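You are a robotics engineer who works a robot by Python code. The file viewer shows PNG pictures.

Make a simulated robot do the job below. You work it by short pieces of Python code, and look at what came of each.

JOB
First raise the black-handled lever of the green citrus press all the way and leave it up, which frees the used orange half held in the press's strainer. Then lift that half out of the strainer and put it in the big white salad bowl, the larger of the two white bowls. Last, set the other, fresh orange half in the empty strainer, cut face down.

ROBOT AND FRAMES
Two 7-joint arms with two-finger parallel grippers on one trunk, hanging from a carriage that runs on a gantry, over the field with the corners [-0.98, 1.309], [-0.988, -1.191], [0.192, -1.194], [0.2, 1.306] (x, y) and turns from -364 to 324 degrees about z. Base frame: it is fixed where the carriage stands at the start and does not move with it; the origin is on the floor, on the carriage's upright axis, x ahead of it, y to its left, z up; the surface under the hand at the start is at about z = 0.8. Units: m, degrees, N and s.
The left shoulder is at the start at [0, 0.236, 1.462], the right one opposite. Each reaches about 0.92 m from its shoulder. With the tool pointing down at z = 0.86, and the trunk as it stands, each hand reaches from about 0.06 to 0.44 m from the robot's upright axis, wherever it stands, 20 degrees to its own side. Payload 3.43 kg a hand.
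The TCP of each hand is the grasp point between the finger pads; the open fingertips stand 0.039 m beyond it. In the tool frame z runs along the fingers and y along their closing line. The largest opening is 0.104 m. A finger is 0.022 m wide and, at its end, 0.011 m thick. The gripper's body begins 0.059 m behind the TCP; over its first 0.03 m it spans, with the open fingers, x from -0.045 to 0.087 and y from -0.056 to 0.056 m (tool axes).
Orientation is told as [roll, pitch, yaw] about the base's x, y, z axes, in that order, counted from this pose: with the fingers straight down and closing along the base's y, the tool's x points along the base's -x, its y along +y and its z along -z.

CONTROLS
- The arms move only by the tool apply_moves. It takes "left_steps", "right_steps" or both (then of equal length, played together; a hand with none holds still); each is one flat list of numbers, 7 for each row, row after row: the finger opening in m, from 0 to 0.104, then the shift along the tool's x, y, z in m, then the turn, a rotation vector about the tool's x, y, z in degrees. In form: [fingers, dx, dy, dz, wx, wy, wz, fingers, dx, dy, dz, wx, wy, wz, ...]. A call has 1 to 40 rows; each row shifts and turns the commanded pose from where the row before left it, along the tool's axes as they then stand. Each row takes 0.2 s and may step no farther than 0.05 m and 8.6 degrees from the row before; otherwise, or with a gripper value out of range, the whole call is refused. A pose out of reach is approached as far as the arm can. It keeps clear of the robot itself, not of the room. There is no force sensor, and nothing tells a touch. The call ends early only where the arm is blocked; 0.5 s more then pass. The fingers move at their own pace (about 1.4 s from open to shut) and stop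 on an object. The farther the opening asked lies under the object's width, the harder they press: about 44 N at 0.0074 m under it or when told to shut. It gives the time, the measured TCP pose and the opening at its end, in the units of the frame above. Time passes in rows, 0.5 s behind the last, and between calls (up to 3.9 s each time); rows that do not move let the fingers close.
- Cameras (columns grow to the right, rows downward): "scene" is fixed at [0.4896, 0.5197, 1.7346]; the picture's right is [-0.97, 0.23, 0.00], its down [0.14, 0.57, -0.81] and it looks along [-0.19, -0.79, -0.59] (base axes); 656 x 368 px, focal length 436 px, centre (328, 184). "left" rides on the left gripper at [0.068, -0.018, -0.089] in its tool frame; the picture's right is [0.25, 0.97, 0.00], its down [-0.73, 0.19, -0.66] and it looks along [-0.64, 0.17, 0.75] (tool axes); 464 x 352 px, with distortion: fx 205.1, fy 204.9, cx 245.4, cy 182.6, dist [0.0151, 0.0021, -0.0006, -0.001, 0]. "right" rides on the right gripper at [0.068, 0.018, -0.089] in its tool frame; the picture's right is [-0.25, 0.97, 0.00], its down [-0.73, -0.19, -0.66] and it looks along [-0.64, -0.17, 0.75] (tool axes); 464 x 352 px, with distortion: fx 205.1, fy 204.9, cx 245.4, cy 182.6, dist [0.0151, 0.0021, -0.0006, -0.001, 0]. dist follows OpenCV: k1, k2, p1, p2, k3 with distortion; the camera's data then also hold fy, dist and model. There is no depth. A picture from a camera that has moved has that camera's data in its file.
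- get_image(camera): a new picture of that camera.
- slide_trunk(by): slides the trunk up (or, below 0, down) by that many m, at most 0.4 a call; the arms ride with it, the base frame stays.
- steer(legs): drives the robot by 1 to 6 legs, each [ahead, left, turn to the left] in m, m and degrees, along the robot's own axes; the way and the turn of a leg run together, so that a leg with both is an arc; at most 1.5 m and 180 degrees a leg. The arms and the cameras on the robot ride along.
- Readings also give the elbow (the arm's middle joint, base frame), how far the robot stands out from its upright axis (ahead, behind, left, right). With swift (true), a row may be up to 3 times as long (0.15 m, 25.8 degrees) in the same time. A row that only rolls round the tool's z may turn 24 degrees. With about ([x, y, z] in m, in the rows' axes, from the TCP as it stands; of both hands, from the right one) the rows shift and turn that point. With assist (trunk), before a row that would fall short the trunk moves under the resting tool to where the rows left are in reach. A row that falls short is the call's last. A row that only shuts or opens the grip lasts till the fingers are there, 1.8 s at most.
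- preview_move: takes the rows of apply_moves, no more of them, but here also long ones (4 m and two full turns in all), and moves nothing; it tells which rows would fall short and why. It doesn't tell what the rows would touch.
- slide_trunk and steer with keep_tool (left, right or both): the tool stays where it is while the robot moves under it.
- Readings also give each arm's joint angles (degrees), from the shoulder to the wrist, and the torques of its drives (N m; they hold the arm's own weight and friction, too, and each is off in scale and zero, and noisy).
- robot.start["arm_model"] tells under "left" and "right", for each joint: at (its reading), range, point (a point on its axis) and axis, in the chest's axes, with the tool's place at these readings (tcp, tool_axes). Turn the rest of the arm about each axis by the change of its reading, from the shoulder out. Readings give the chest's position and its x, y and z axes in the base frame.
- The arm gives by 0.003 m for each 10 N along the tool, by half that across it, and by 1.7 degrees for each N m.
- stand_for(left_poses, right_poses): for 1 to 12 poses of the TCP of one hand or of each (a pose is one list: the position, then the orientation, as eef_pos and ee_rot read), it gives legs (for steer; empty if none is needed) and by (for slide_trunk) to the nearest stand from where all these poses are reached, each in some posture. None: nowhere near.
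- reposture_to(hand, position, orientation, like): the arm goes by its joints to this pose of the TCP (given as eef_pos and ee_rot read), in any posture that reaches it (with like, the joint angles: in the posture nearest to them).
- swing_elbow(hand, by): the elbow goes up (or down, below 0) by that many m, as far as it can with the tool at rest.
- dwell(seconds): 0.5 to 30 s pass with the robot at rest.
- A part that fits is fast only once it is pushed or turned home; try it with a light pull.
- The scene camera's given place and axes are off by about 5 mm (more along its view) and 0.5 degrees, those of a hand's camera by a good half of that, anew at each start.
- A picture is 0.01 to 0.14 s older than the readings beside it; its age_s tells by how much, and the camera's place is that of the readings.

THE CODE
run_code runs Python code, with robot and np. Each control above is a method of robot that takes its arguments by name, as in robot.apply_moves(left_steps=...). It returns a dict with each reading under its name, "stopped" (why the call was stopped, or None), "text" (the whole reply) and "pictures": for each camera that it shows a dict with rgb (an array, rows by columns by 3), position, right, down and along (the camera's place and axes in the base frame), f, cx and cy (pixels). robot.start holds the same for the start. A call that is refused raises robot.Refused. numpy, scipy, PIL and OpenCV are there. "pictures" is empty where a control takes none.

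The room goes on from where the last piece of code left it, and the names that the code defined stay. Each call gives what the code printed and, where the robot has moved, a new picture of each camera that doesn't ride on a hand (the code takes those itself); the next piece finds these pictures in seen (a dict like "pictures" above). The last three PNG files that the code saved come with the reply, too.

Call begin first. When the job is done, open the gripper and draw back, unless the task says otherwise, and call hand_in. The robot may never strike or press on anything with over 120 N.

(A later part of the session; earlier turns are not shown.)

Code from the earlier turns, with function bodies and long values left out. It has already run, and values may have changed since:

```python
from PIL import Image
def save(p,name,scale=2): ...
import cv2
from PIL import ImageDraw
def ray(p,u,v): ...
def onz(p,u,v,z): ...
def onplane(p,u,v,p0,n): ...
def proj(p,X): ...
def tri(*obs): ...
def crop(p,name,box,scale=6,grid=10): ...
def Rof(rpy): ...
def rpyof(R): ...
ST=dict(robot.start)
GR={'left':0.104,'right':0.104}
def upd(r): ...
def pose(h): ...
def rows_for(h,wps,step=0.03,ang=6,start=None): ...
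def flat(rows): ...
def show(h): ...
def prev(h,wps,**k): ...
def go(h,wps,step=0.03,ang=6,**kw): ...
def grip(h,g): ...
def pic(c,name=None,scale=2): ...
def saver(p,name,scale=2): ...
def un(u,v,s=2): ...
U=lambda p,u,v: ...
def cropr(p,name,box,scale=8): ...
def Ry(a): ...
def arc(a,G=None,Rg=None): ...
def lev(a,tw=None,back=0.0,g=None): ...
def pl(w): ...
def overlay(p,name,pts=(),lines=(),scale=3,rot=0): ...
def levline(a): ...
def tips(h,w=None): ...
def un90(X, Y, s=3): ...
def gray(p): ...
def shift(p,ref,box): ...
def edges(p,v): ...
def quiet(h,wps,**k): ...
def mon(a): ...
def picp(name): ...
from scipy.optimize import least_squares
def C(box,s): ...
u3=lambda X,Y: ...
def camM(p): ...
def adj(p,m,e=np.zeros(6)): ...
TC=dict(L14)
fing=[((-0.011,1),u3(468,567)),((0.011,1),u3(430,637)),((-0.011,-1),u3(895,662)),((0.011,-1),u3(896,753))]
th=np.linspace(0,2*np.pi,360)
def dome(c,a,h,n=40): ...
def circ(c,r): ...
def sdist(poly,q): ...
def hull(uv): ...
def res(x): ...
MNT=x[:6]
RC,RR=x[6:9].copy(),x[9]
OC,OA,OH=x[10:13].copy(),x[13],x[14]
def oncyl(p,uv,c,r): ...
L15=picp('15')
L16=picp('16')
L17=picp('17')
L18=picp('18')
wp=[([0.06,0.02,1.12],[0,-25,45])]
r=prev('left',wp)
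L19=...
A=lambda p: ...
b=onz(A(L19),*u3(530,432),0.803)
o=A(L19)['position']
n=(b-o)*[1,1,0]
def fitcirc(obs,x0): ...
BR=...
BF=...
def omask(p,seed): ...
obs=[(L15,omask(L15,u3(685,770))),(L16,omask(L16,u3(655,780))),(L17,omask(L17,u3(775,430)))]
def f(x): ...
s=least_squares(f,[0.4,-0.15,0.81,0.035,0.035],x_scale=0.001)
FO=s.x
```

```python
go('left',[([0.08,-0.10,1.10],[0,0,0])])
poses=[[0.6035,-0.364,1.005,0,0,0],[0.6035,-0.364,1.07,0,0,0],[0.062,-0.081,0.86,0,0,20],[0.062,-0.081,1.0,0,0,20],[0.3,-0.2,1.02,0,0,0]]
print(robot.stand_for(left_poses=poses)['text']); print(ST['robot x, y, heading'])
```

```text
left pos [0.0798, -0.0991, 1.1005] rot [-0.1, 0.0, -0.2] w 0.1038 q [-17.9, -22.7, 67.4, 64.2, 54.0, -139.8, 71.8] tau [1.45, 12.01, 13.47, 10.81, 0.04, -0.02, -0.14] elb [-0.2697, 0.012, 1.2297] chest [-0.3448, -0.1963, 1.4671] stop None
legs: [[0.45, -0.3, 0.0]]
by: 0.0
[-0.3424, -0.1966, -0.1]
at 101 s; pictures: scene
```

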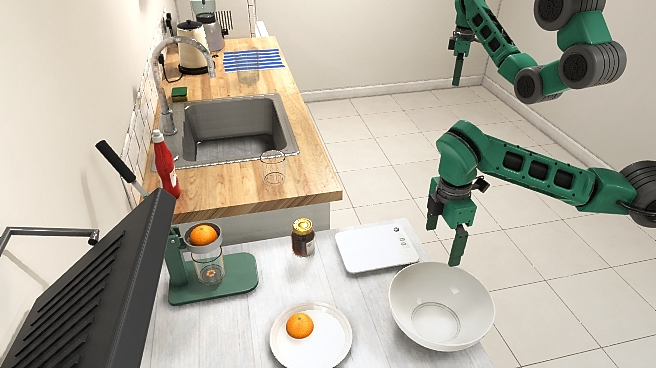

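```python
r=upd(robot.steer(legs=[[0.39,-0.31,0]])); show('left'); show('right'); print(ST['robot x, y, heading'])
go('left',[([0.56,-0.364,1.08],[0,0,0])])
path=[([0.6035,-0.364,1.05],[0,0,0]),([0.6035,-0.364,1.005],[0,0,0]),([0.6035,-0.364,1.05],[0,0,0]),([0.50,-0.31,1.05],[0,0,10]),([0.28,-0.15,1.0],[0,0,35]),([0.062,-0.081,0.99],[0,0,70]),([0.062,-0.081,0.865],[0,0,70])]
prev('left',path)
```

```text
left pos [0.4662, -0.4132, 1.1014] rot [-0.1, 0.0, -0.1] w 0.1038 q [-17.9, -22.7, 67.4, 64.2, 53.9, -139.7, 71.9] tau [0.48, 12.63, 14.04, 10.05, -0.02, -0.01, -0.02] elb [0.1177, -0.2981, 1.2287] chest [0.0424, -0.5097, 1.4656] stop None
right pos [0.0914, -1.1132, 1.1718] rot [-0.3, 0.0, -30.0] w 0.1042 q [82.0, -46.2, 85.6, 76.8, 112.6, 156.2, 60.5] tau [-0.17, 9.65, 19.89, 12.81, 0.06, 0.11, -0.1] elb [0.0413, -0.7617, 1.2545] chest [0.0424, -0.5097, 1.4656] stop None
[0.0423, -0.5085, -0.2]
left pos [0.5607, -0.3654, 1.0795] rot [-0.3, 0.2, 0.0] w 0.1038 q [-9.6, -0.6, 54.7, 49.7, 47.7, -130.6, 57.2] tau [0.24, 16.92, 14.62, 12.22, -0.13, 0.17, -0.1] elb [0.1924, -0.2975, 1.2408] chest [0.0425, -0.5099, 1.4656] stop None
every row is in reach
at 105 s; pictures: scene
```

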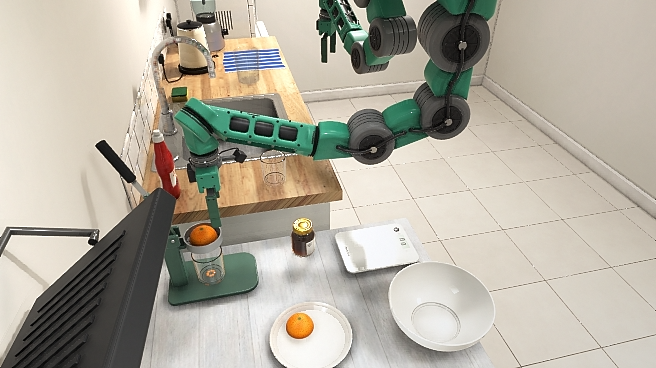

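```python
go('left',[([0.6035,-0.3641,1.06],[0,0,0],0.065),([0.6035,-0.3641,1.035],[0,0,0],0.065)],step=0.012)
upd(robot.dwell(seconds=0.5))
TCn=adj(TC,MNT)
def toolcam(p):
    q=dict(TCn); q['rgb']=p['rgb']; return q
from scipy.ndimage import map_coordinates
def ring_tool(p,c0,r=None,skip=None):
    # ring centre in tool frame; assumes the ring level, tool tilt from reading
    r=RR if r is None else r
    R=pose('left')[1]; q=toolcam(p); g=cv2.GaussianBlur(gray(p),(0,0),0.6); c=np.array(c0,float)
    w=ST['left_width']
    ang=np.radians(np.r_[np.arange(-60,61,6),np.arange(130,231,6)])
    D=np.stack([np.cos(ang),np.sin(ang),0*ang],1)@R
    for it,span in enumerate((0.003,0.002,0.0015)):
        offs=np.linspace(-span,span,41); P=[];DD=[]
        for d in D:
            uv=proj(q,c+(r+offs)[:,None]*d); v=map_coordinates(g,[uv[:,1],uv[:,0]],order=1); dv=np.gradient(v); i=dv.argmax()
            if dv[i]/(offs[1]-offs[0])*0.001>6 and 0<i<40: P.append(uv[i])
        P=np.array(P); full=np.stack([np.cos(th),np.sin(th),0*th],1)@R
        s=least_squares(lambda x:np.array(sdist(hull(proj(q,x+r*full)),P)),c,x_scale=0.001,loss='cauchy',f_scale=0.4); c=s.x
    return c,P,np.median(np.abs(s.fun))
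def draw_tool(p,name,cs=(),P=None,box=(160,60,330,215),scale=7):
    q=toolcam(p); R=pose('left')[1]; full=np.stack([np.cos(th),np.sin(th),0*th],1)@R
    im=Image.fromarray(p['rgb']).crop(box); im=im.resize((im.width*scale,im.height*scale),Image.BICUBIC); d=ImageDraw.Draw(im)
    T=lambda uv:[tuple(x) for x in (np.array(uv)-box[:2]+.5)*scale]
    for c,r in cs: d.line(T(proj(q,c+r*full)),fill=(0,255,255))
    if P is not None:
        for u,v in T(P): d.ellipse([u-2,v-2,u+2,v+2],fill=(255,0,255))
    w=ST['left_width']/2
    for s in (1,-1): d.line(T(proj(q,np.array([[.011,s*w,.039],[.011,s*(w+.011),.039],[-.011,s*(w+.011),.039],[-.011,s*w,.039],[.011,s*w,.039]]))),fill=(255,255,0))
    im.rotate(180).save(name)
def totool(X): P,R=pose('left'); return R.T@(np.array(X)-P)
p=pic('left'); c0=totool(RC); c,PP,e=ring_tool(p,c0); print(c0*1000,c*1000,len(PP),e)
draw_tool(p,'a.png',[(c,RR)],PP)
```

```text
left pos [0.606, -0.3632, 1.037] rot [0.1, -0.7, 0.0] w 0.0649 q [-8.9, 12.3, 42.6, 41.4, 39.6, -118.1, 48.8] tau [1.55, 19.54, 14.19, 11.24, -0.22, 0.09, -0.18] elb [0.2306, -0.3039, 1.2477] chest [0.0427, -0.5098, 1.4656] stop None
[ 2.8183 -1.1258 62.6139] [-0.169  -2.3249 64.7238] 34 0.18947870828495142
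at 108 s; pictures: scene, a.png
```

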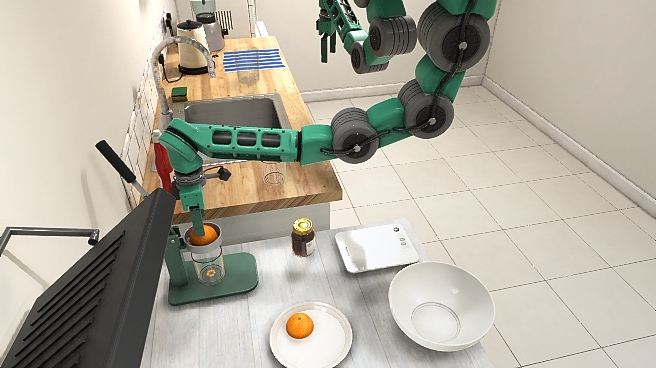

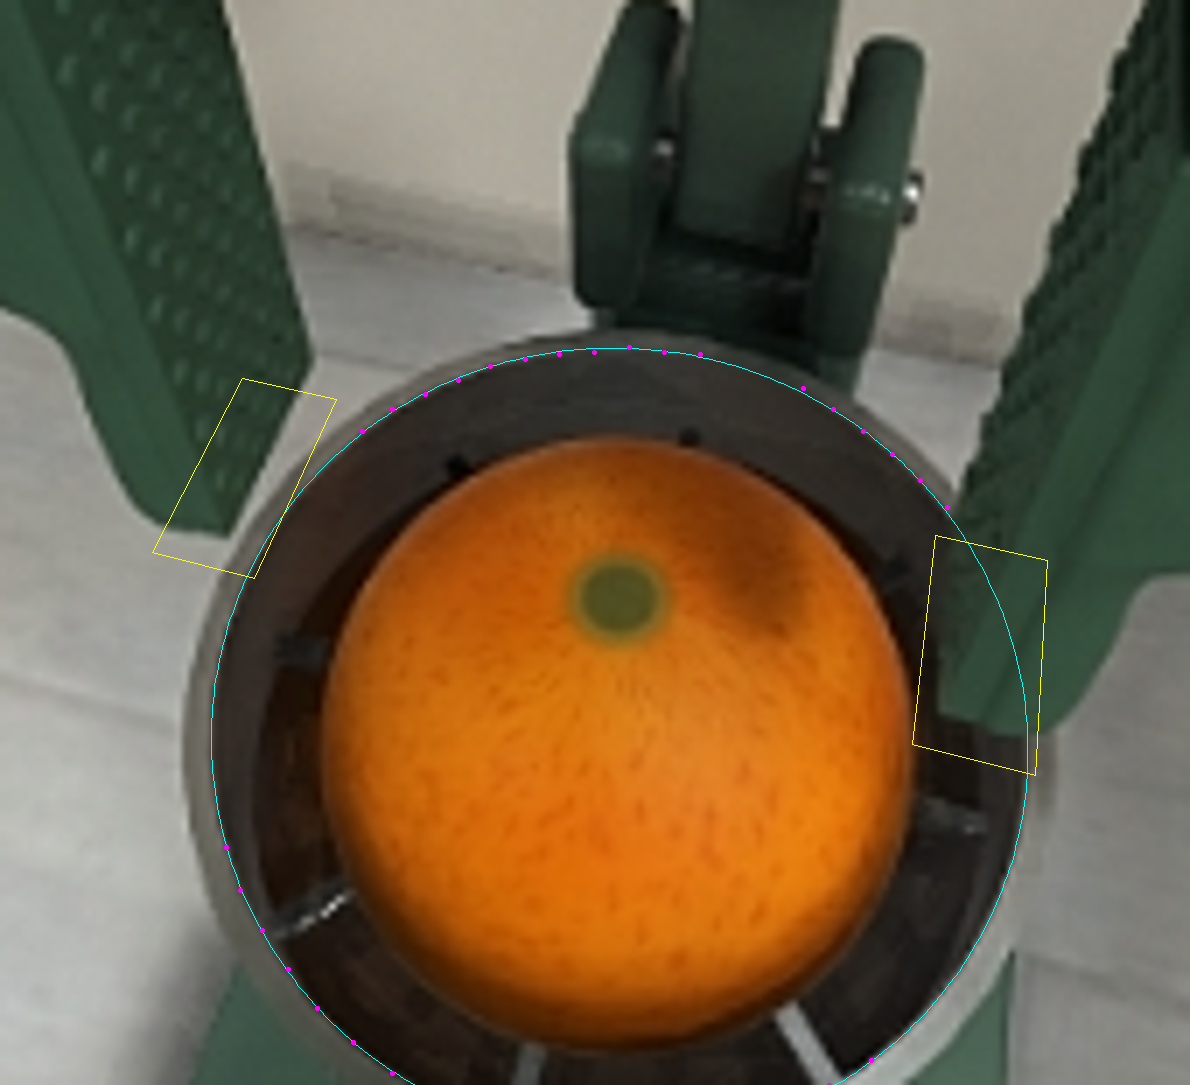

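```python
print(MNT, TCn['position'])
for (fx,s),uv in fing: print(proj(TCn,np.array([fx,s*0.0535,0.039]))[0],uv)
cb=lambda X,Y:(160+(1190-1-X+.5)/7-.5,60+(1085-1-Y+.5)/7-.5)
for X,fx in [((313,360),-0.011),((228,537),0.011),((940,710),0.011)]: print(cb(*X),onplane(TCn,*cb(*X),[fx,0,0],[1,0,0])*1000)
for X,fx in [((641,882),0.011),((567,848),-0.011),((712,598),0.011)]: print('w60',onplane(TCn,*un90(*X),[fx,0,0],[1,0,0])*1000)
for X,fx in [((468,567),-0.011),((430,637),0.011),((895,662),-0.011),((896,753),0.011)]: print('w104',onplane(TCn,*u3(*X),[fx,0,0],[1,0,0])*1000)
saver(p,'a.png',3)
```

```text
[ 0.0008  0.0021 -0.0016 -0.0033  0.0032 -0.0013] [ 0.0677 -0.0171 -0.0916]
[306.7604 163.1222] (307.33333333333337, 162.33333333333334)
[320.5922 138.7464] (320.0, 139.0)
[164.9336 130.964 ] (165.0, 130.66666666666666)
[165.0166  99.4628] (164.66666666666669, 100.33333333333334)
(284.7142857142857, 163.0) [-11.      34.0397  32.3093]
(296.8571428571429, 137.71428571428572) [11.     33.6801 31.4007]
(195.14285714285714, 113.0) [ 11.     -33.5418  30.7341]
w60 [11.     31.1723 30.3125]
w60 [-11.      32.1837  32.4966]
w60 [ 11.     -31.2038  30.6843]
w104 [-11.      54.3237  40.3473]
w104 [11.     52.835  38.3378]
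w104 [-11.     -53.569   39.4033]
w104 [ 11.     -53.3223  37.6224]
at 108 s; pictures: a.png
```

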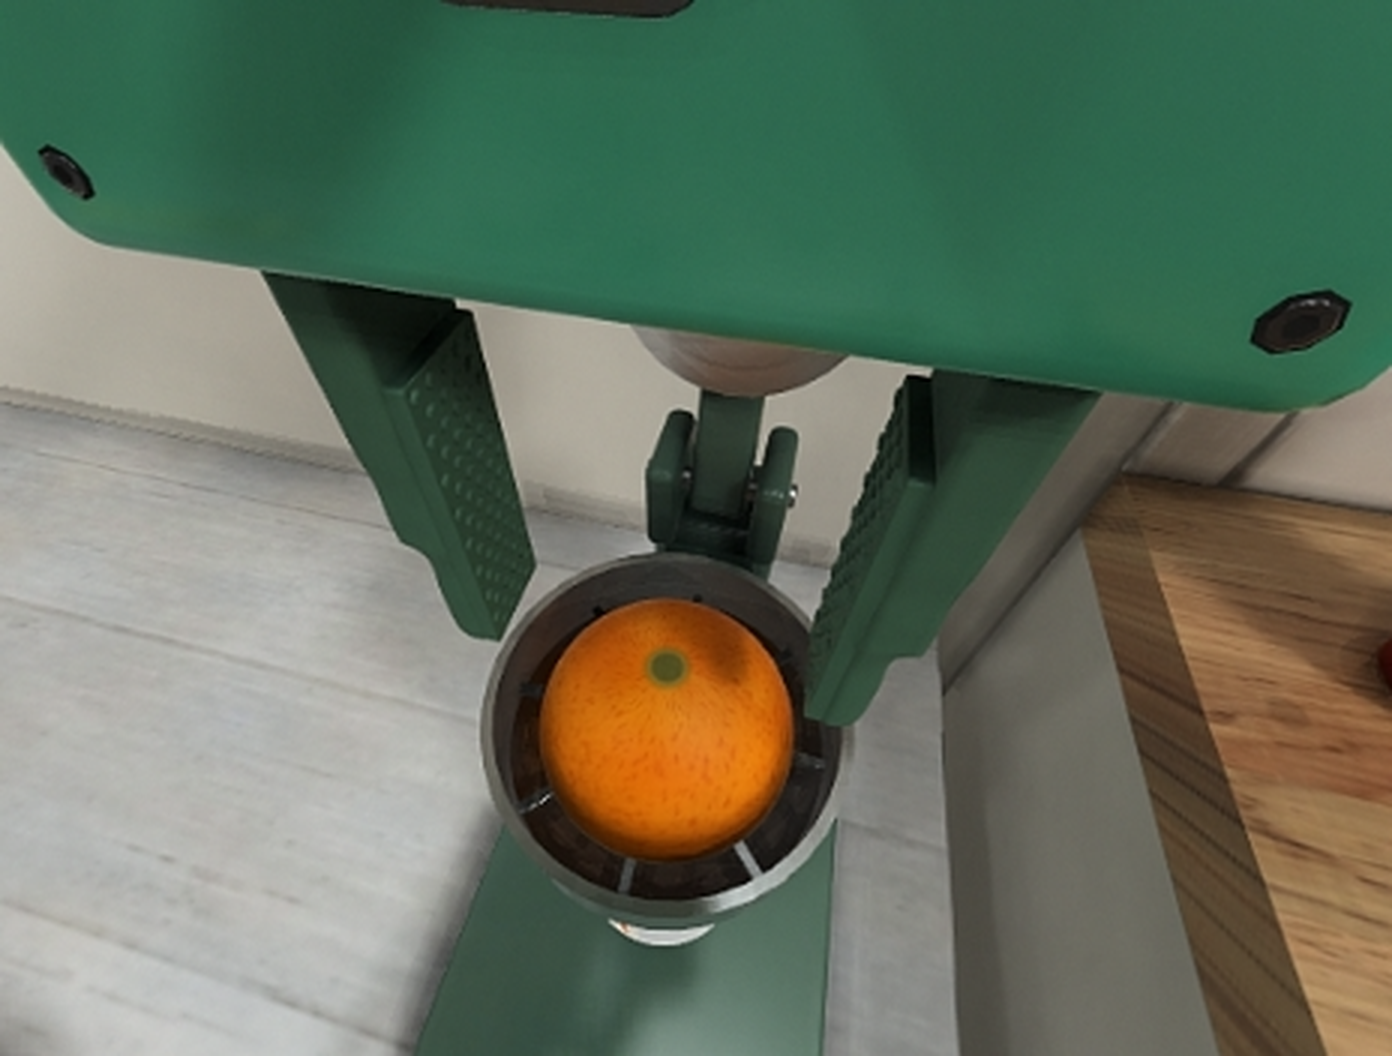

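```python
for X,fx in [((447,250),0.011)]: print('w29',onplane(TCn,(X[0]+.5)/2-.5,(X[1]+.5)/2-.5,[fx,0,0],[1,0,0])*1000)
def tipz(w): return 0.0315+(w-0.065)*0.19
def rel(d,rv=(0,0,0),g=None,n=1):
    g=GR['left'] if g is None else g; GR['left']=g
    r=upd(robot.apply_moves(left_steps=flat([[g,*(np.array(d)/n),*(np.array(rv)/n)]]*n))); show('left'); return r
def draw_tool(p,name,cs=(),P=None,box=(160,40,330,215),scale=6):
    q=toolcam(p); R=pose('left')[1]; full=np.stack([np.cos(th),np.sin(th),0*th],1)@R
    im=Image.fromarray(p['rgb']).crop(box); im=im.resize((im.width*scale,im.height*scale),Image.BICUBIC); d=ImageDraw.Draw(im)
    T=lambda uv:[tuple(x) for x in (np.array(uv)-box[:2]+.5)*scale]
    for c,r in cs: d.line(T(proj(q,c+r*full)),fill=(0,255,255))
    if P is not None:
        for u,v in T(P): d.ellipse([u-2,v-2,u+2,v+2],fill=(255,0,255))
    w=ST['left_width']/2; z=tipz(2*w)
    for s in (1,-1): d.line(T(proj(q,np.array([[.011,s*w,z],[.011,s*(w+.011),z],[-.011,s*(w+.011),z],[-.011,s*w,z],[.011,s*w,z]]))),fill=(255,255,0))
    im.rotate(180).save(name)
def dome_tool(p,c0,a,h,fitR=False,mask=None):
    q=toolcam(p); R=pose('left')[1]; D0=dome([0,0,0],a,h,25)@R
    c=omask(p,proj(q,np.array(c0)+[0.012,0,-0.02])[0]); c=c[::max(1,len(c)//80)]
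    s=least_squares(lambda x:np.array(sdist(hull(proj(q,x+D0)),c)),c0,x_scale=0.001,loss='cauchy',f_scale=0.4)
    return s.x,np.median(np.abs(s.fun))
print(dome_tool(p,c+[0,0,0.0165],OA,OH))
rel([-0.0002,-0.0023,0.029],n=4)
upd(robot.dwell(seconds=0.5))
p=pic('left'); c,PP,e=ring_tool(p,np.array([0,0,0.0357])); print(c*1000,len(PP),e); print(dome_tool(p,c+[0,0,0.0165],OA,OH))
draw_tool(p,'a.png',[(c,RR)],PP); crop(pic('scene'),'s.png',(170,195,250,275),10)
```

```text
w29 [ 11.     -15.6838  24.3818]
(array([ 0.0001, -0.0023,  0.0797]), np.float64(0.34528231092614936))
left pos [0.6054, -0.3649, 1.0075] rot [0.1, -0.7, 0.0] w 0.0649 q [-9.1, 13.8, 38.9, 40.0, 36.7, -112.7, 46.1] tau [0.95, 20.19, 13.96, 10.46, -0.07, -0.14, -0.28] elb [0.2287, -0.3069, 1.2425] chest [0.0427, -0.5098, 1.4656] stop None
[ 0.5042  0.093  35.5773] 29 0.11925417039948775
(array([0.0003, 0.0006, 0.0523]), np.float64(0.3914021552523773))
at 110 s; pictures: scene, a.png, s.png
```

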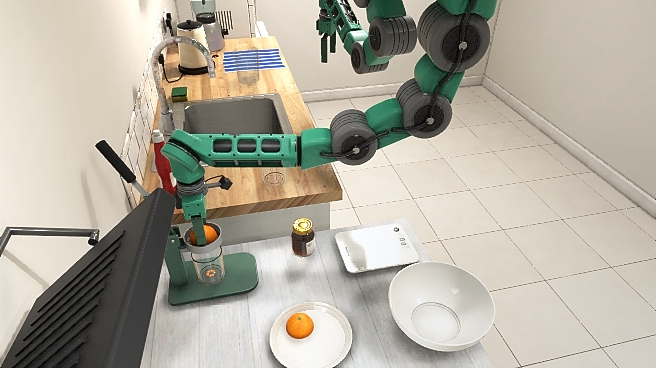

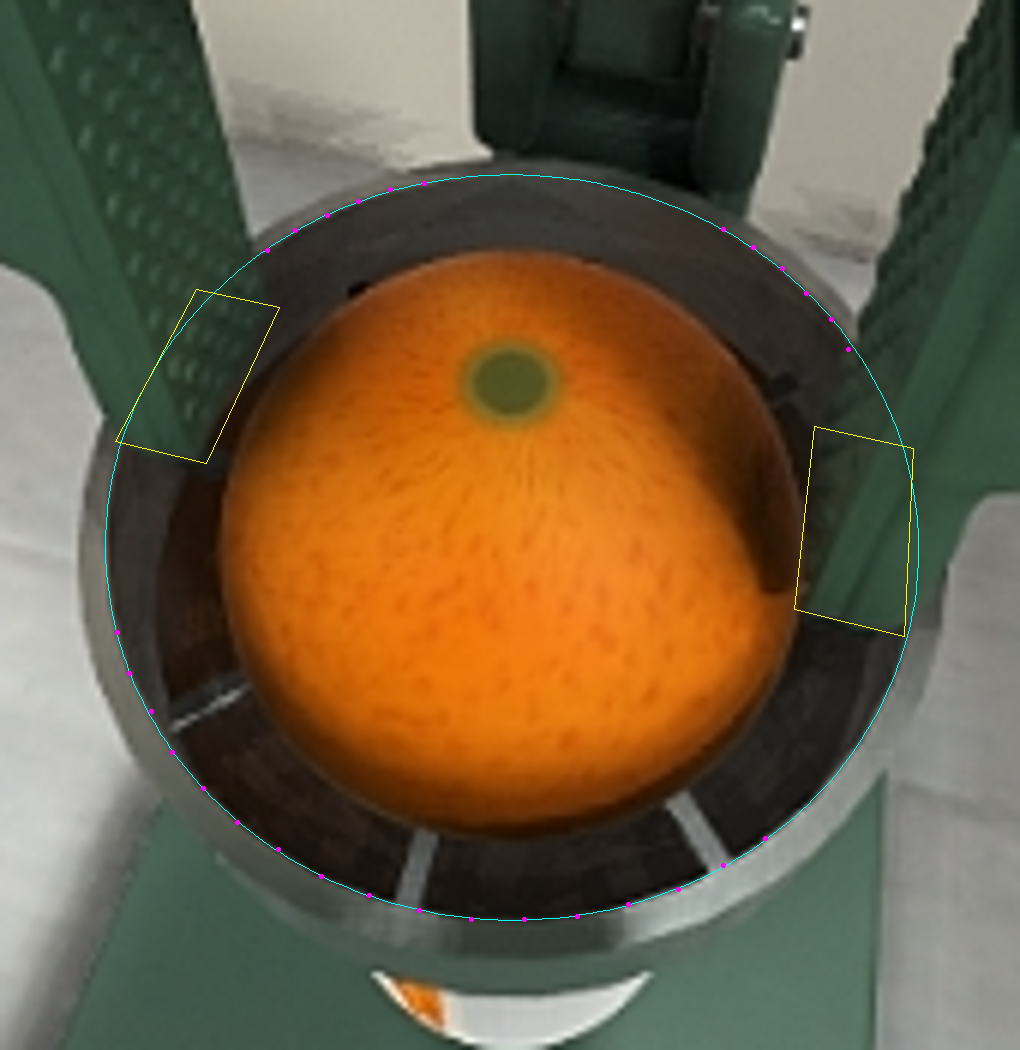

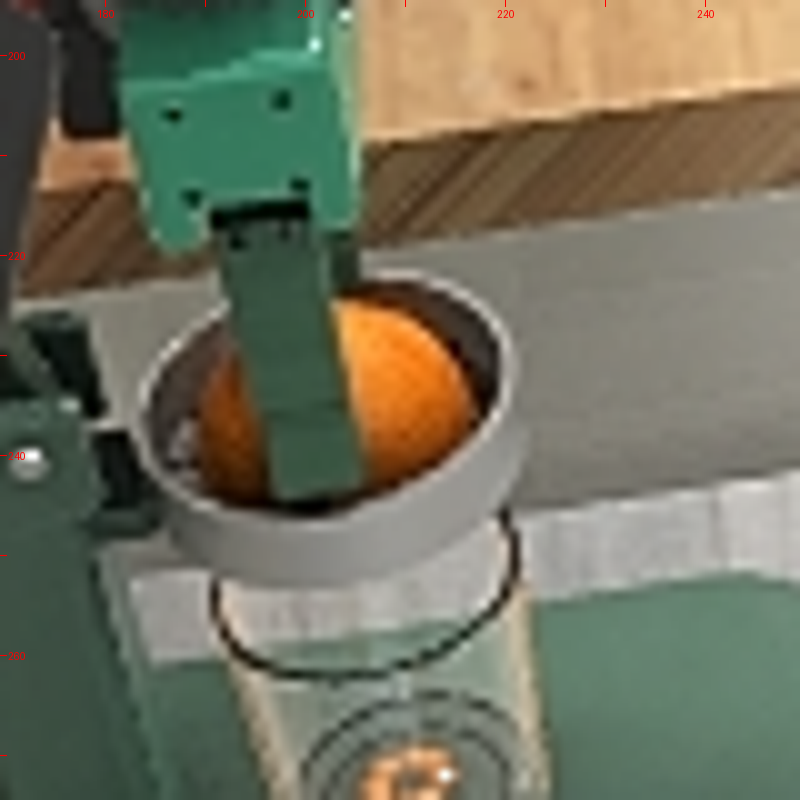

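```python
Sb=pic('scene')
rel([0.0003,0.0002,0.0072],n=4)
upd(robot.dwell(seconds=0.5))
p=pic('left'); c,PP,e=ring_tool(p,np.array([0,0,0.0284])); print(c*1000,len(PP),e); print(dome_tool(p,c+[0,0,0.0165],OA,OH))
draw_tool(p,'a.png',[(c,RR)],PP)
grip('left',0.061); upd(robot.dwell(seconds=0.5)); show('left')
p=pic('left'); c,PP,e=ring_tool(p,c); print(c*1000,len(PP),e); print(dome_tool(p,c+[0,0,0.0165],OA,OH))
draw_tool(p,'b.png',[(c,RR)],PP); s=pic('scene'); crop(s,'s.png',(170,195,250,275),10); print(shift(s,Sb,(190,255,262,300)))
```

```text
left pos [0.6062, -0.3644, 1.0047] rot [0.1, -0.7, -0.1] w 0.0649 q [-9.1, 14.0, 38.5, 39.8, 36.4, -112.1, 45.7] tau [1.11, 17.43, 11.6, 8.61, -0.23, 0.49, 0.0] elb [0.2334, -0.3037, 1.2407] chest [0.0426, -0.5098, 1.4657] stop None
[ 1.3115 -0.3977 28.2459] 28 0.2471955235844675
(array([0.0003, 0.0007, 0.0497]), np.float64(0.49294133229712833))
left pos [0.6047, -0.3656, 1.0032] rot [0.1, -0.8, -0.1] w 0.0602 q [-9.0, 13.8, 38.4, 40.0, 36.3, -111.8, 45.6] tau [1.76, 17.36, 11.97, 10.08, -0.23, 0.08, -0.18] elb [0.2292, -0.3034, 1.241] chest [0.0428, -0.5098, 1.4656] stop None
left pos [0.6068, -0.3658, 1.0024] rot [0.1, -0.1, 0.0] w 0.0637 q [-9.0, 14.6, 38.0, 39.2, 36.4, -112.0, 45.7] tau [0.9, 21.01, 14.11, 10.57, -0.2, 0.08, -0.14] elb [0.2326, -0.3026, 1.2443] chest [0.0427, -0.5098, 1.4655] stop None
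[ 1.1207  0.1771 30.9386] 28 0.17532883248478157
(array([0.0003, 0.0006, 0.0479]), np.float64(0.550377394758025))
[ 0.007  -0.0041]
at 112 s; pictures: scene, a.png, b.png, s.png
```

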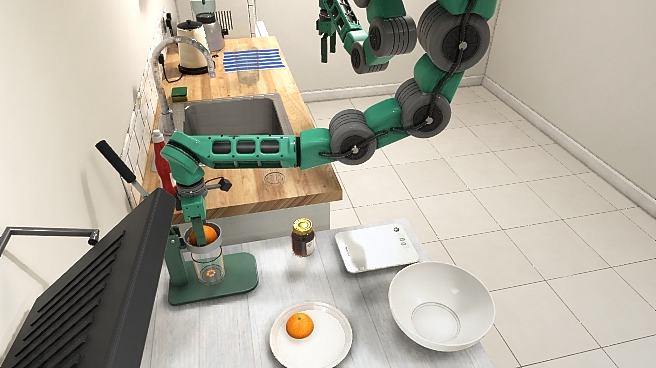

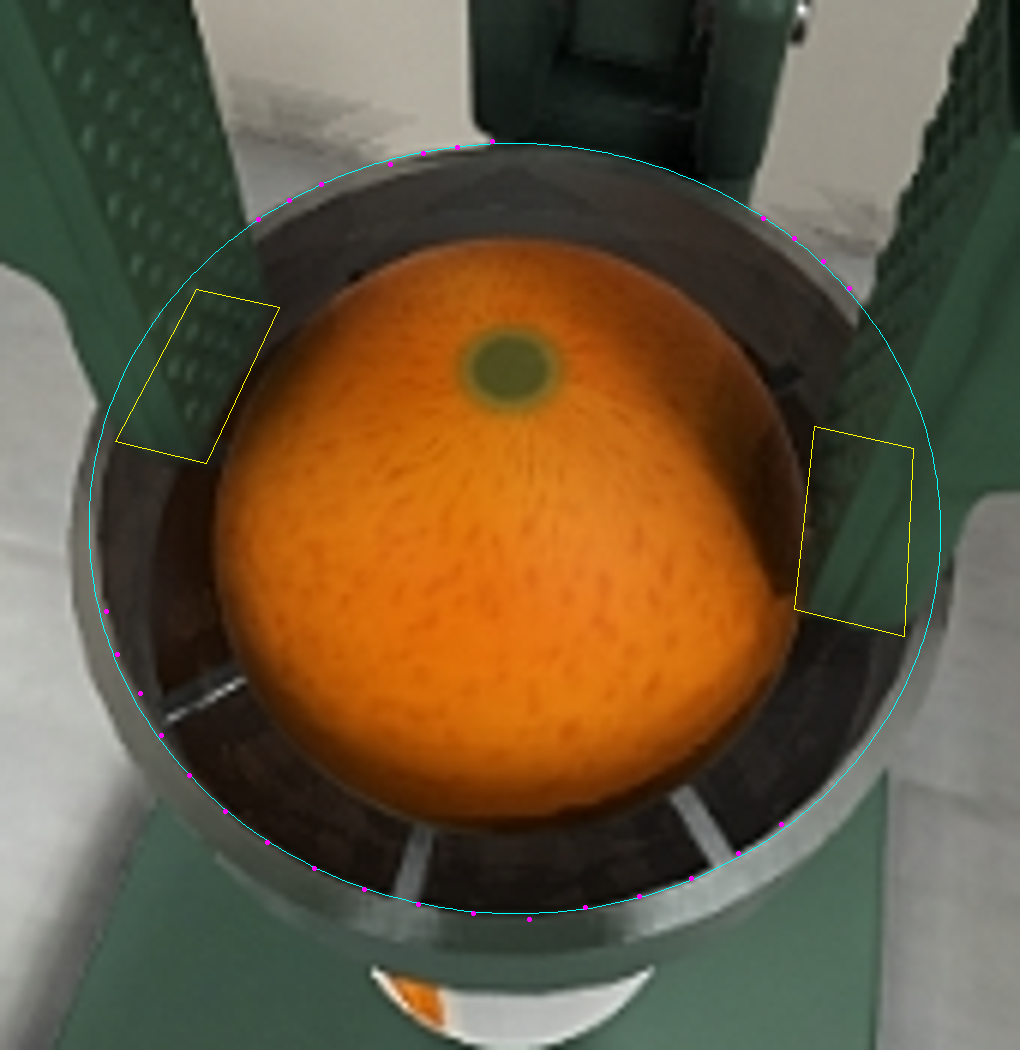

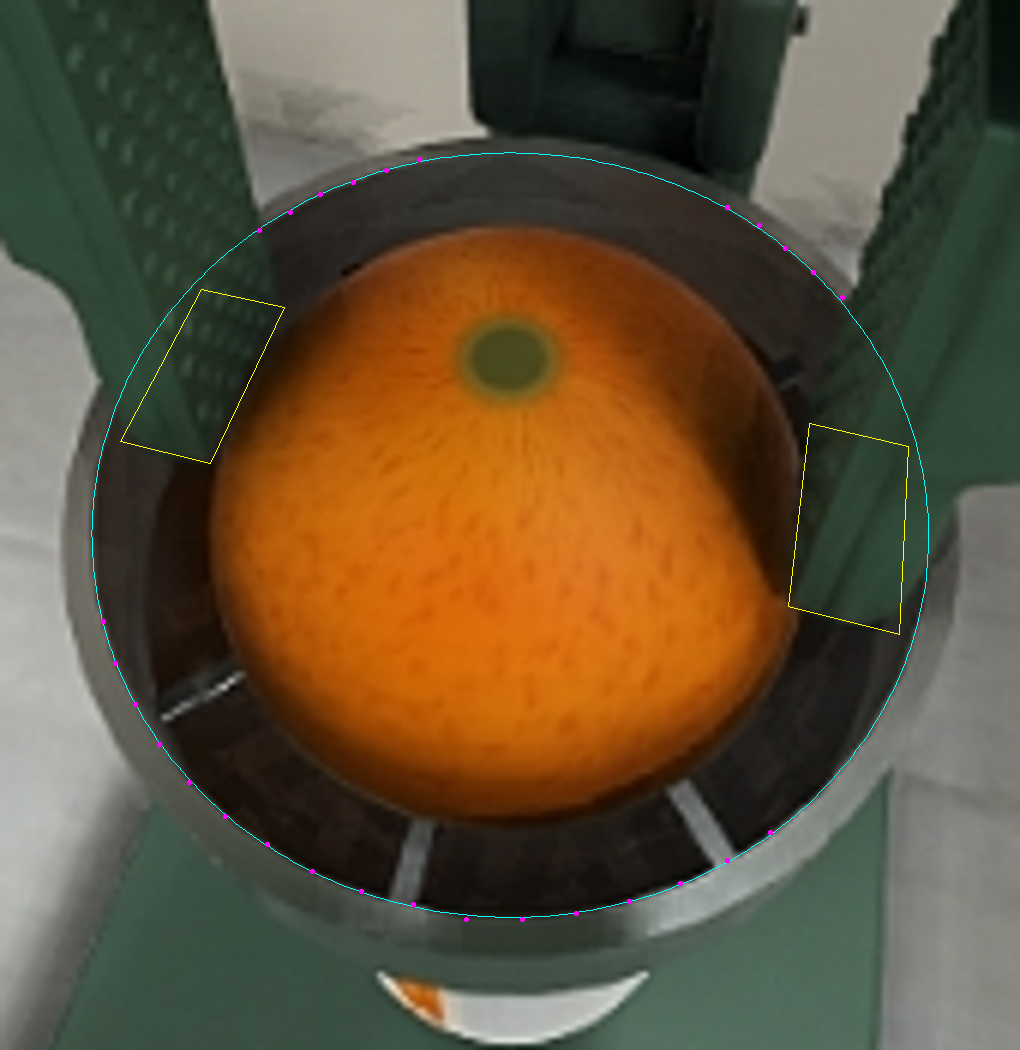

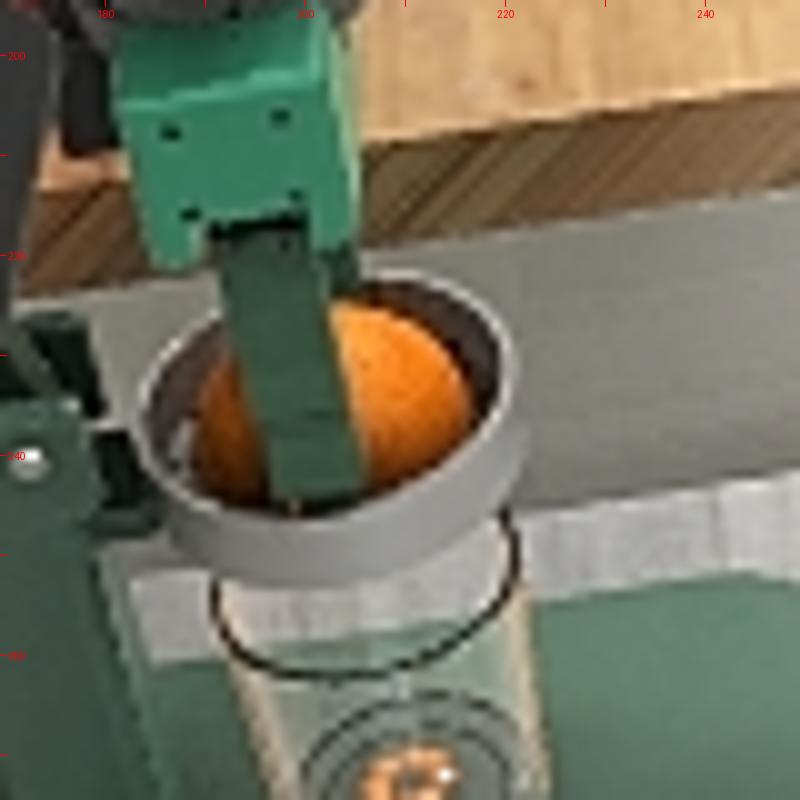

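```python
for i in range(2):
    r=upd(robot.dwell(seconds=0.5)); show('left')
print(r['text'])
p=pic('left'); print(dome_tool(p,np.array([0,0,0.048]),OA,OH))
draw_tool(p,'b.png',[],None)
```

```text
left pos [0.604, -0.3655, 1.0013] rot [0.1, -0.1, 0.0] w 0.0619 q [-9.0, 14.3, 38.0, 39.4, 36.3, -111.8, 45.6] tau [1.26, 19.5, 13.8, 10.97, -0.17, 0.0, -0.17] elb [0.2299, -0.3062, 1.2408] chest [0.0427, -0.5098, 1.4655] stop None
left pos [0.604, -0.3655, 1.0013] rot [0.1, -0.1, 0.0] w 0.0614 q [-9.0, 14.3, 38.0, 39.4, 36.3, -111.8, 45.6] tau [0.95, 20.08, 14.6, 11.28, 0.02, -0.07, -0.09] elb [0.2299, -0.3062, 1.2408] chest [0.0427, -0.5098, 1.4656] stop None
time_s: 113.5
left_eef_pos: [0.604, -0.3655, 1.0013]
left_ee_rot: [0.1, -0.1, 0.0]
left_width: 0.0614
left_joint angles: [-9.0, 14.3, 38.0, 39.4, 36.3, -111.8, 45.6]
left_joint torques: [0.95, 20.08, 14.6, 11.28, 0.02, -0.07, -0.09]
left_elbow: [0.2299, -0.3062, 1.2408]
right_eef_pos: [0.0916, -1.1134, 1.1718]
right_ee_rot: [-0.3, 0.0, -30.0]
right_width: 0.1042
right_joint angles: [82.0, -46.2, 85.6, 76.8, 112.6, 156.3, 60.5]
right_joint torques: [0.02, 9.47, 19.56, 13.38, 0.08, 0.08, -0.14]
right_elbow: [0.0444, -0.7622, 1.2534]
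trunk travel left (down, up): [-0.48, 0.16]
robot x, y, heading: [0.0426, -0.5087, -0.2]
stands out: [0.625, 0.094, 0.317, 0.666]
chest position: [0.0427, -0.5098, 1.4656]
chest axes: [[1.0, -0.0029, 0.0], [0.0029, 1.0, 0.0], [0.0, 0.0, 1.0]]
(array([-0.0005,  0.0006,  0.0456]), np.float64(0.5461360823260007))
at 113 s; pictures: scene, b.png
```

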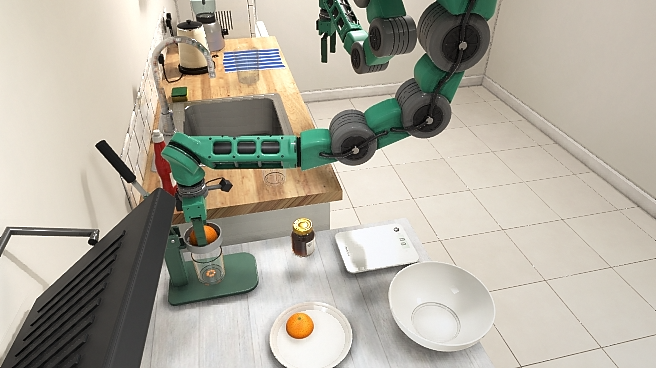

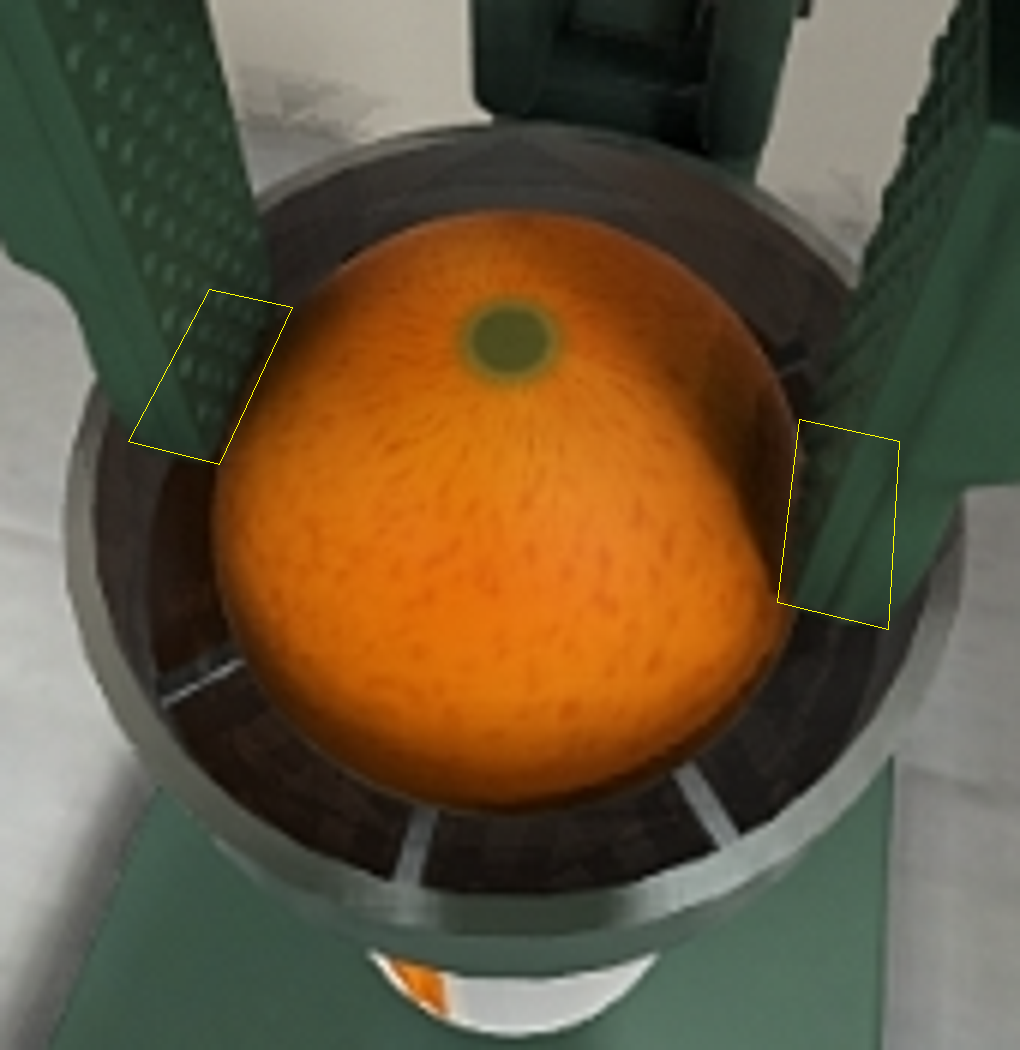

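```python
pg=p
rel([0,0,-0.006],n=3)
for i in range(2):
    p=pic('left'); print(dome_tool(p,np.array([0,0,0.046]),OA,OH), shift(p,pg,(225,140,265,175)))
    upd(robot.dwell(seconds=1.0)); print(ST['left_width'])
draw_tool(p,'b.png',[],None)
```

```text
left pos [0.6052, -0.3657, 1.0061] rot [0.1, -0.1, 0.0] w 0.0614 q [-9.0, 13.9, 38.8, 39.6, 36.8, -112.8, 46.1] tau [1.06, 19.43, 14.59, 11.34, -0.03, -0.07, -0.15] elb [0.2296, -0.3043, 1.2433] chest [0.0426, -0.5098, 1.4656] stop None
(array([-0.0005,  0.0007,  0.0462]), np.float64(0.3809934477507247)) [ 0.0493 -0.1089]
0.0614
(array([-0.0004,  0.0006,  0.046 ]), np.float64(0.3654405063302413)) [ 0.0188 -0.1235]
0.0614
at 116 s; pictures: scene, b.png
```

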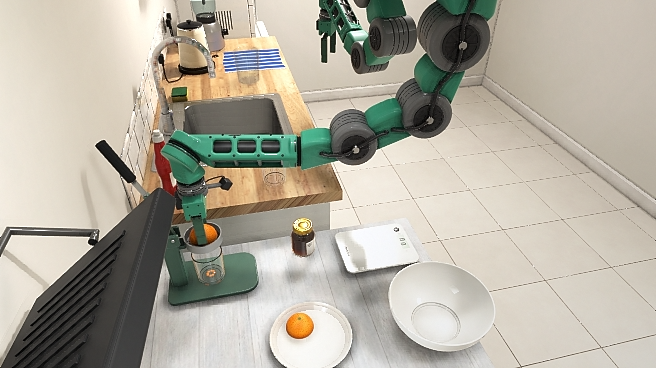

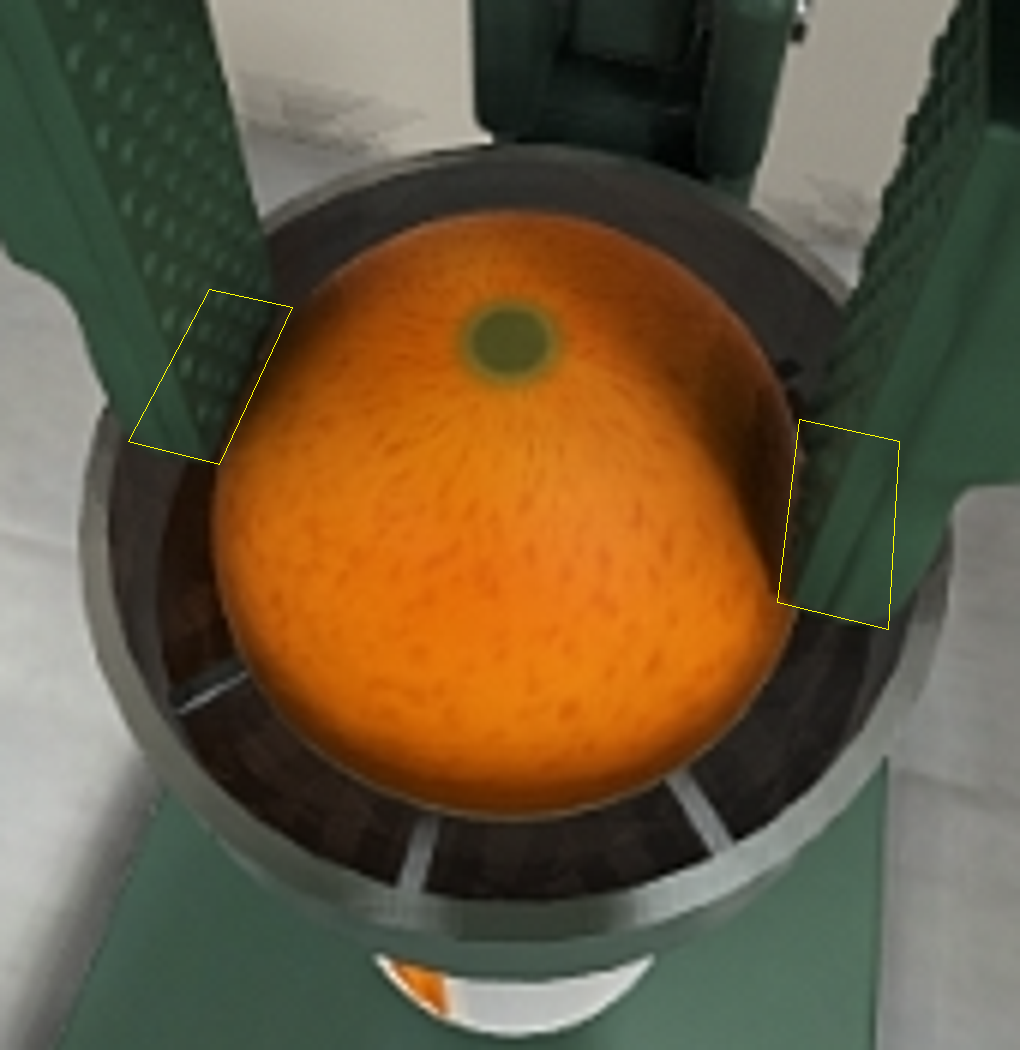

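```python
grip('left',0.0578)
for i in range(3):
    upd(robot.dwell(seconds=1.5)); p=pic('left'); print(ST['left_width'],dome_tool(p,np.array([0,0,0.046]),OA,OH), shift(p,pg,(225,140,265,175)))
draw_tool(p,'b.png',[],None)
```

```text
left pos [0.6052, -0.3657, 1.0058] rot [0.1, -0.1, 0.0] w 0.0593 q [-9.0, 13.9, 38.8, 39.6, 36.8, -112.7, 46.1] tau [1.33, 20.27, 14.98, 11.58, -0.03, -0.11, -0.2] elb [0.2296, -0.3043, 1.2433] chest [0.0426, -0.5098, 1.4656] stop None
0.0593 (array([-0.0002,  0.0006,  0.0451]), np.float64(0.5527715851745367)) [0.1097 0.3288]
0.0585 (array([-0.0003,  0.0006,  0.0452]), np.float64(0.5191621082127008)) [0.1201 0.3453]
0.0585 (array([-0.0002,  0.0006,  0.0449]), np.float64(0.4269485740509482)) [0.1117 0.347 ]
at 122 s; pictures: scene, b.png
```

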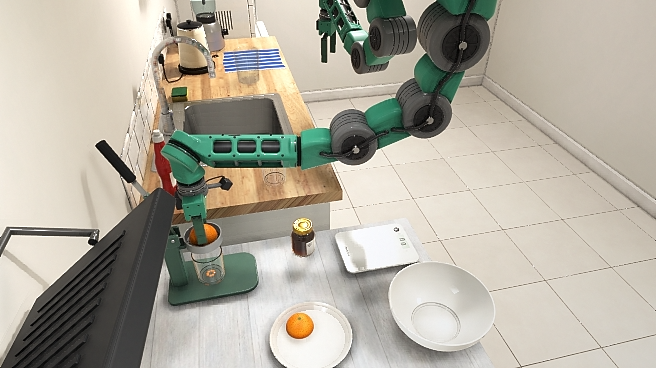

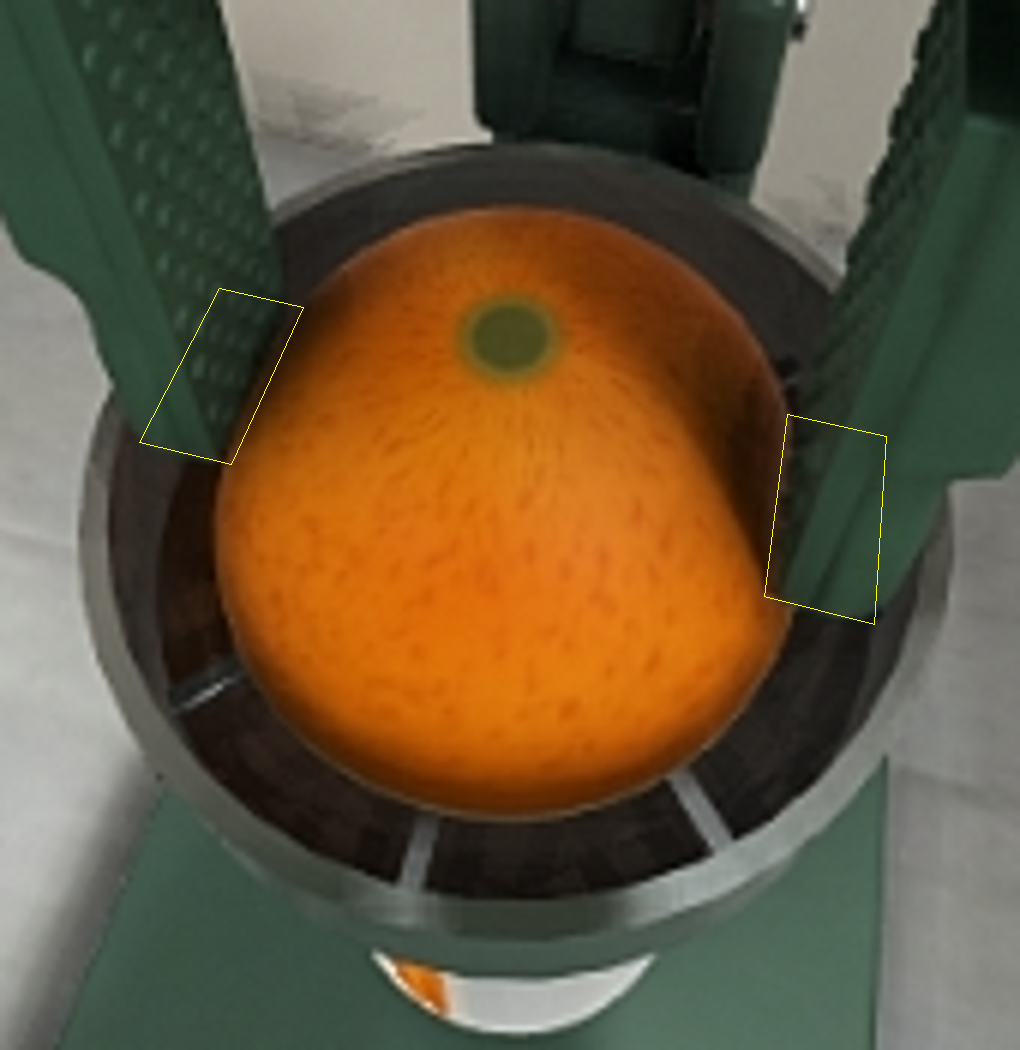

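```python
pg=p
rel([0,0,-0.045],n=6)
p=pic('left'); print(shift(p,pg,(225,140,265,175)))
path=[([0.59,-0.36,1.05],[0,0,1]),([0.50,-0.31,1.04],[0,0,10]),([0.28,-0.15,0.99],[0,0,35]),([0.09,-0.085,0.99],[0,0,66]),([0.062,-0.081,0.99],[0,0,70])]
r=prev('left',path+[([0.062,-0.081,0.858],[0,0,70])])
if 'every row' in r['text']:
    go('left',path,step=0.02,ang=4)
    p=pic('left'); print(shift(p,pg,(225,140,265,175))); saver(p,'a.png',2)
```

```text
left pos [0.605, -0.3668, 1.0512] rot [0.1, -0.1, 0.0] w 0.0585 q [-9.0, 12.2, 45.0, 40.5, 41.1, -120.7, 50.4] tau [1.29, 20.43, 14.89, 11.07, 0.01, -0.12, 0.03] elb [0.2301, -0.3068, 1.2533] chest [0.0426, -0.5099, 1.4656] stop None
[ 0.0106 -0.0559]
every row is in reach
left pos [0.0605, -0.0797, 0.9878] rot [-0.1, -0.1, 70.2] w 0.0585 q [85.2, -67.1, 42.1, 118.3, 37.6, -113.9, 22.8] tau [0.85, -1.18, 5.97, 10.83, -0.06, -0.12, 0.13] elb [0.0267, -0.4558, 1.2205] chest [0.042, -0.511, 1.4439] stop None
[nan nan]
at 131 s; pictures: scene, a.png
```

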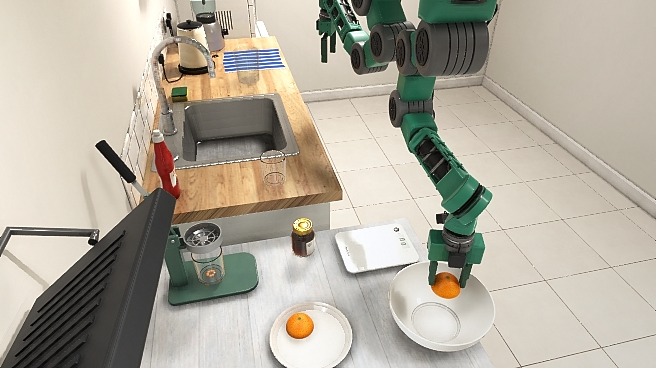

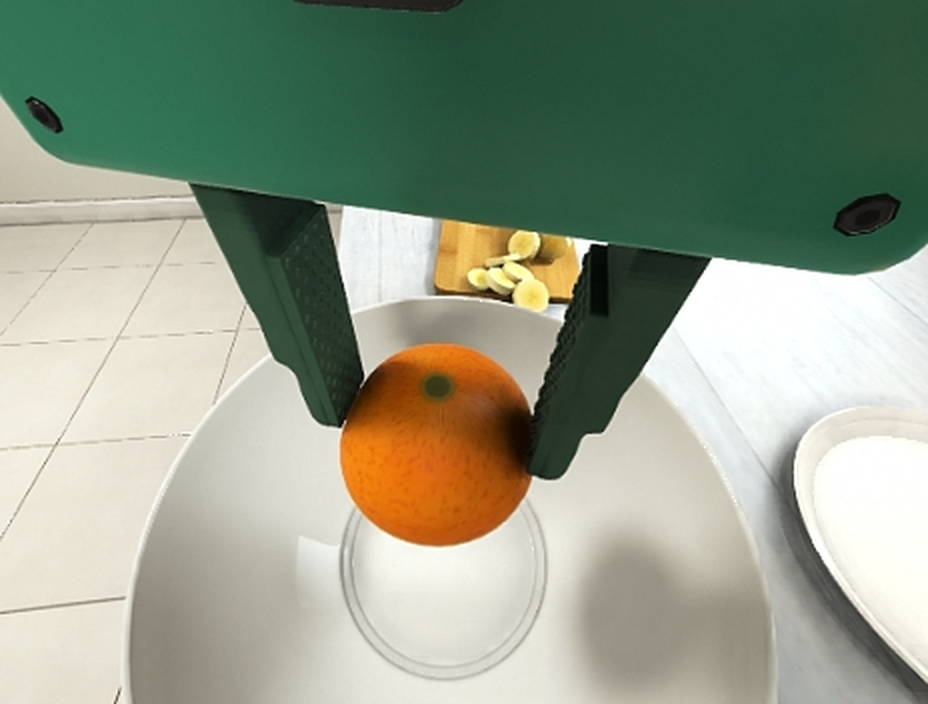

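```python
go('left',[([0.062,-0.081,0.90],[0,0,70])],step=0.02)
go('left',[([0.062,-0.081,0.870],[0,0,70])],step=0.01)
upd(robot.dwell(seconds=0.5)); show('left')
pg=pic('left'); print(dome_tool(pg,np.array([0,0,0.046]),OA,OH))
for i in range(3):
    rel([0,0,0.0025],n=2); p=pic('left'); sh=shift(p,pg,(225,140,265,175)); print(sh, p['position'])
    if abs(sh[1])>0.25: break
saver(p,'a.png',3); crop(pic('scene'),'s.png',(380,240,500,360),7)
```

```text
left pos [0.0637, -0.0814, 0.8993] rot [0.2, 0.0, 70.1] w 0.0585 q [84.3, -59.8, 34.7, 107.5, 30.3, -99.0, 16.4] tau [1.1, -2.42, 5.82, 11.87, 0.03, 0.17, -0.16] elb [0.021, -0.4478, 1.1994] chest [0.0421, -0.511, 1.4439] stop None
left pos [0.0622, -0.0806, 0.8709] rot [-0.1, 0.0, 69.9] w 0.0585 q [85.0, -57.3, 33.6, 101.9, 28.2, -93.6, 13.1] tau [0.57, -1.13, 6.51, 11.15, -0.05, 0.06, 0.05] elb [0.0277, -0.4418, 1.1968] chest [0.0422, -0.5095, 1.449] stop None
left pos [0.0622, -0.0806, 0.8711] rot [-0.1, -0.1, 69.9] w 0.0585 q [85.0, -57.3, 33.6, 102.0, 28.2, -93.5, 13.1] tau [0.53, -0.63, 6.49, 11.26, -0.09, -0.06, -0.08] elb [0.0277, -0.4418, 1.1968] chest [0.0423, -0.5095, 1.449] stop None
(array([-0.0008,  0.0007,  0.046 ]), np.float64(0.4384812989028555))
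left pos [0.0617, -0.0799, 0.8684] rot [-0.1, 0.0, 69.9] w 0.0585 q [85.0, -57.2, 33.5, 101.8, 28.1, -93.3, 13.0] tau [0.25, -0.98, 6.25, 10.38, -0.15, 0.05, -0.11] elb [0.0287, -0.439, 1.1996] chest [0.0422, -0.5095, 1.449] stop None
[0.1048 0.0329] [ 0.0529 -0.1512  0.9584]
left pos [0.0612, -0.0826, 0.8654] rot [-0.1, 0.0, 69.9] w 0.0585 q [85.0, -56.9, 33.2, 101.3, 27.9, -92.8, 12.8] tau [0.82, -0.62, 6.75, 10.41, -0.02, 0.03, -0.09] elb [0.0285, -0.439, 1.1958] chest [0.0423, -0.5095, 1.449] stop None
[0.0425 0.0027] [ 0.054  -0.152   0.9561]
left pos [0.0609, -0.0813, 0.8617] rot [-0.1, 0.0, 69.9] w 0.0585 q [84.9, -56.6, 33.1, 100.9, 27.7, -92.4, 12.7] tau [0.09, -1.42, 7.32, 10.35, 0.07, -0.13, -0.06] elb [0.0276, -0.4379, 1.1971] chest [0.0423, -0.5094, 1.449] stop None
[0.0524 0.0684] [ 0.0528 -0.151   0.9532]
at 136 s; pictures: scene, a.png, s.png
```

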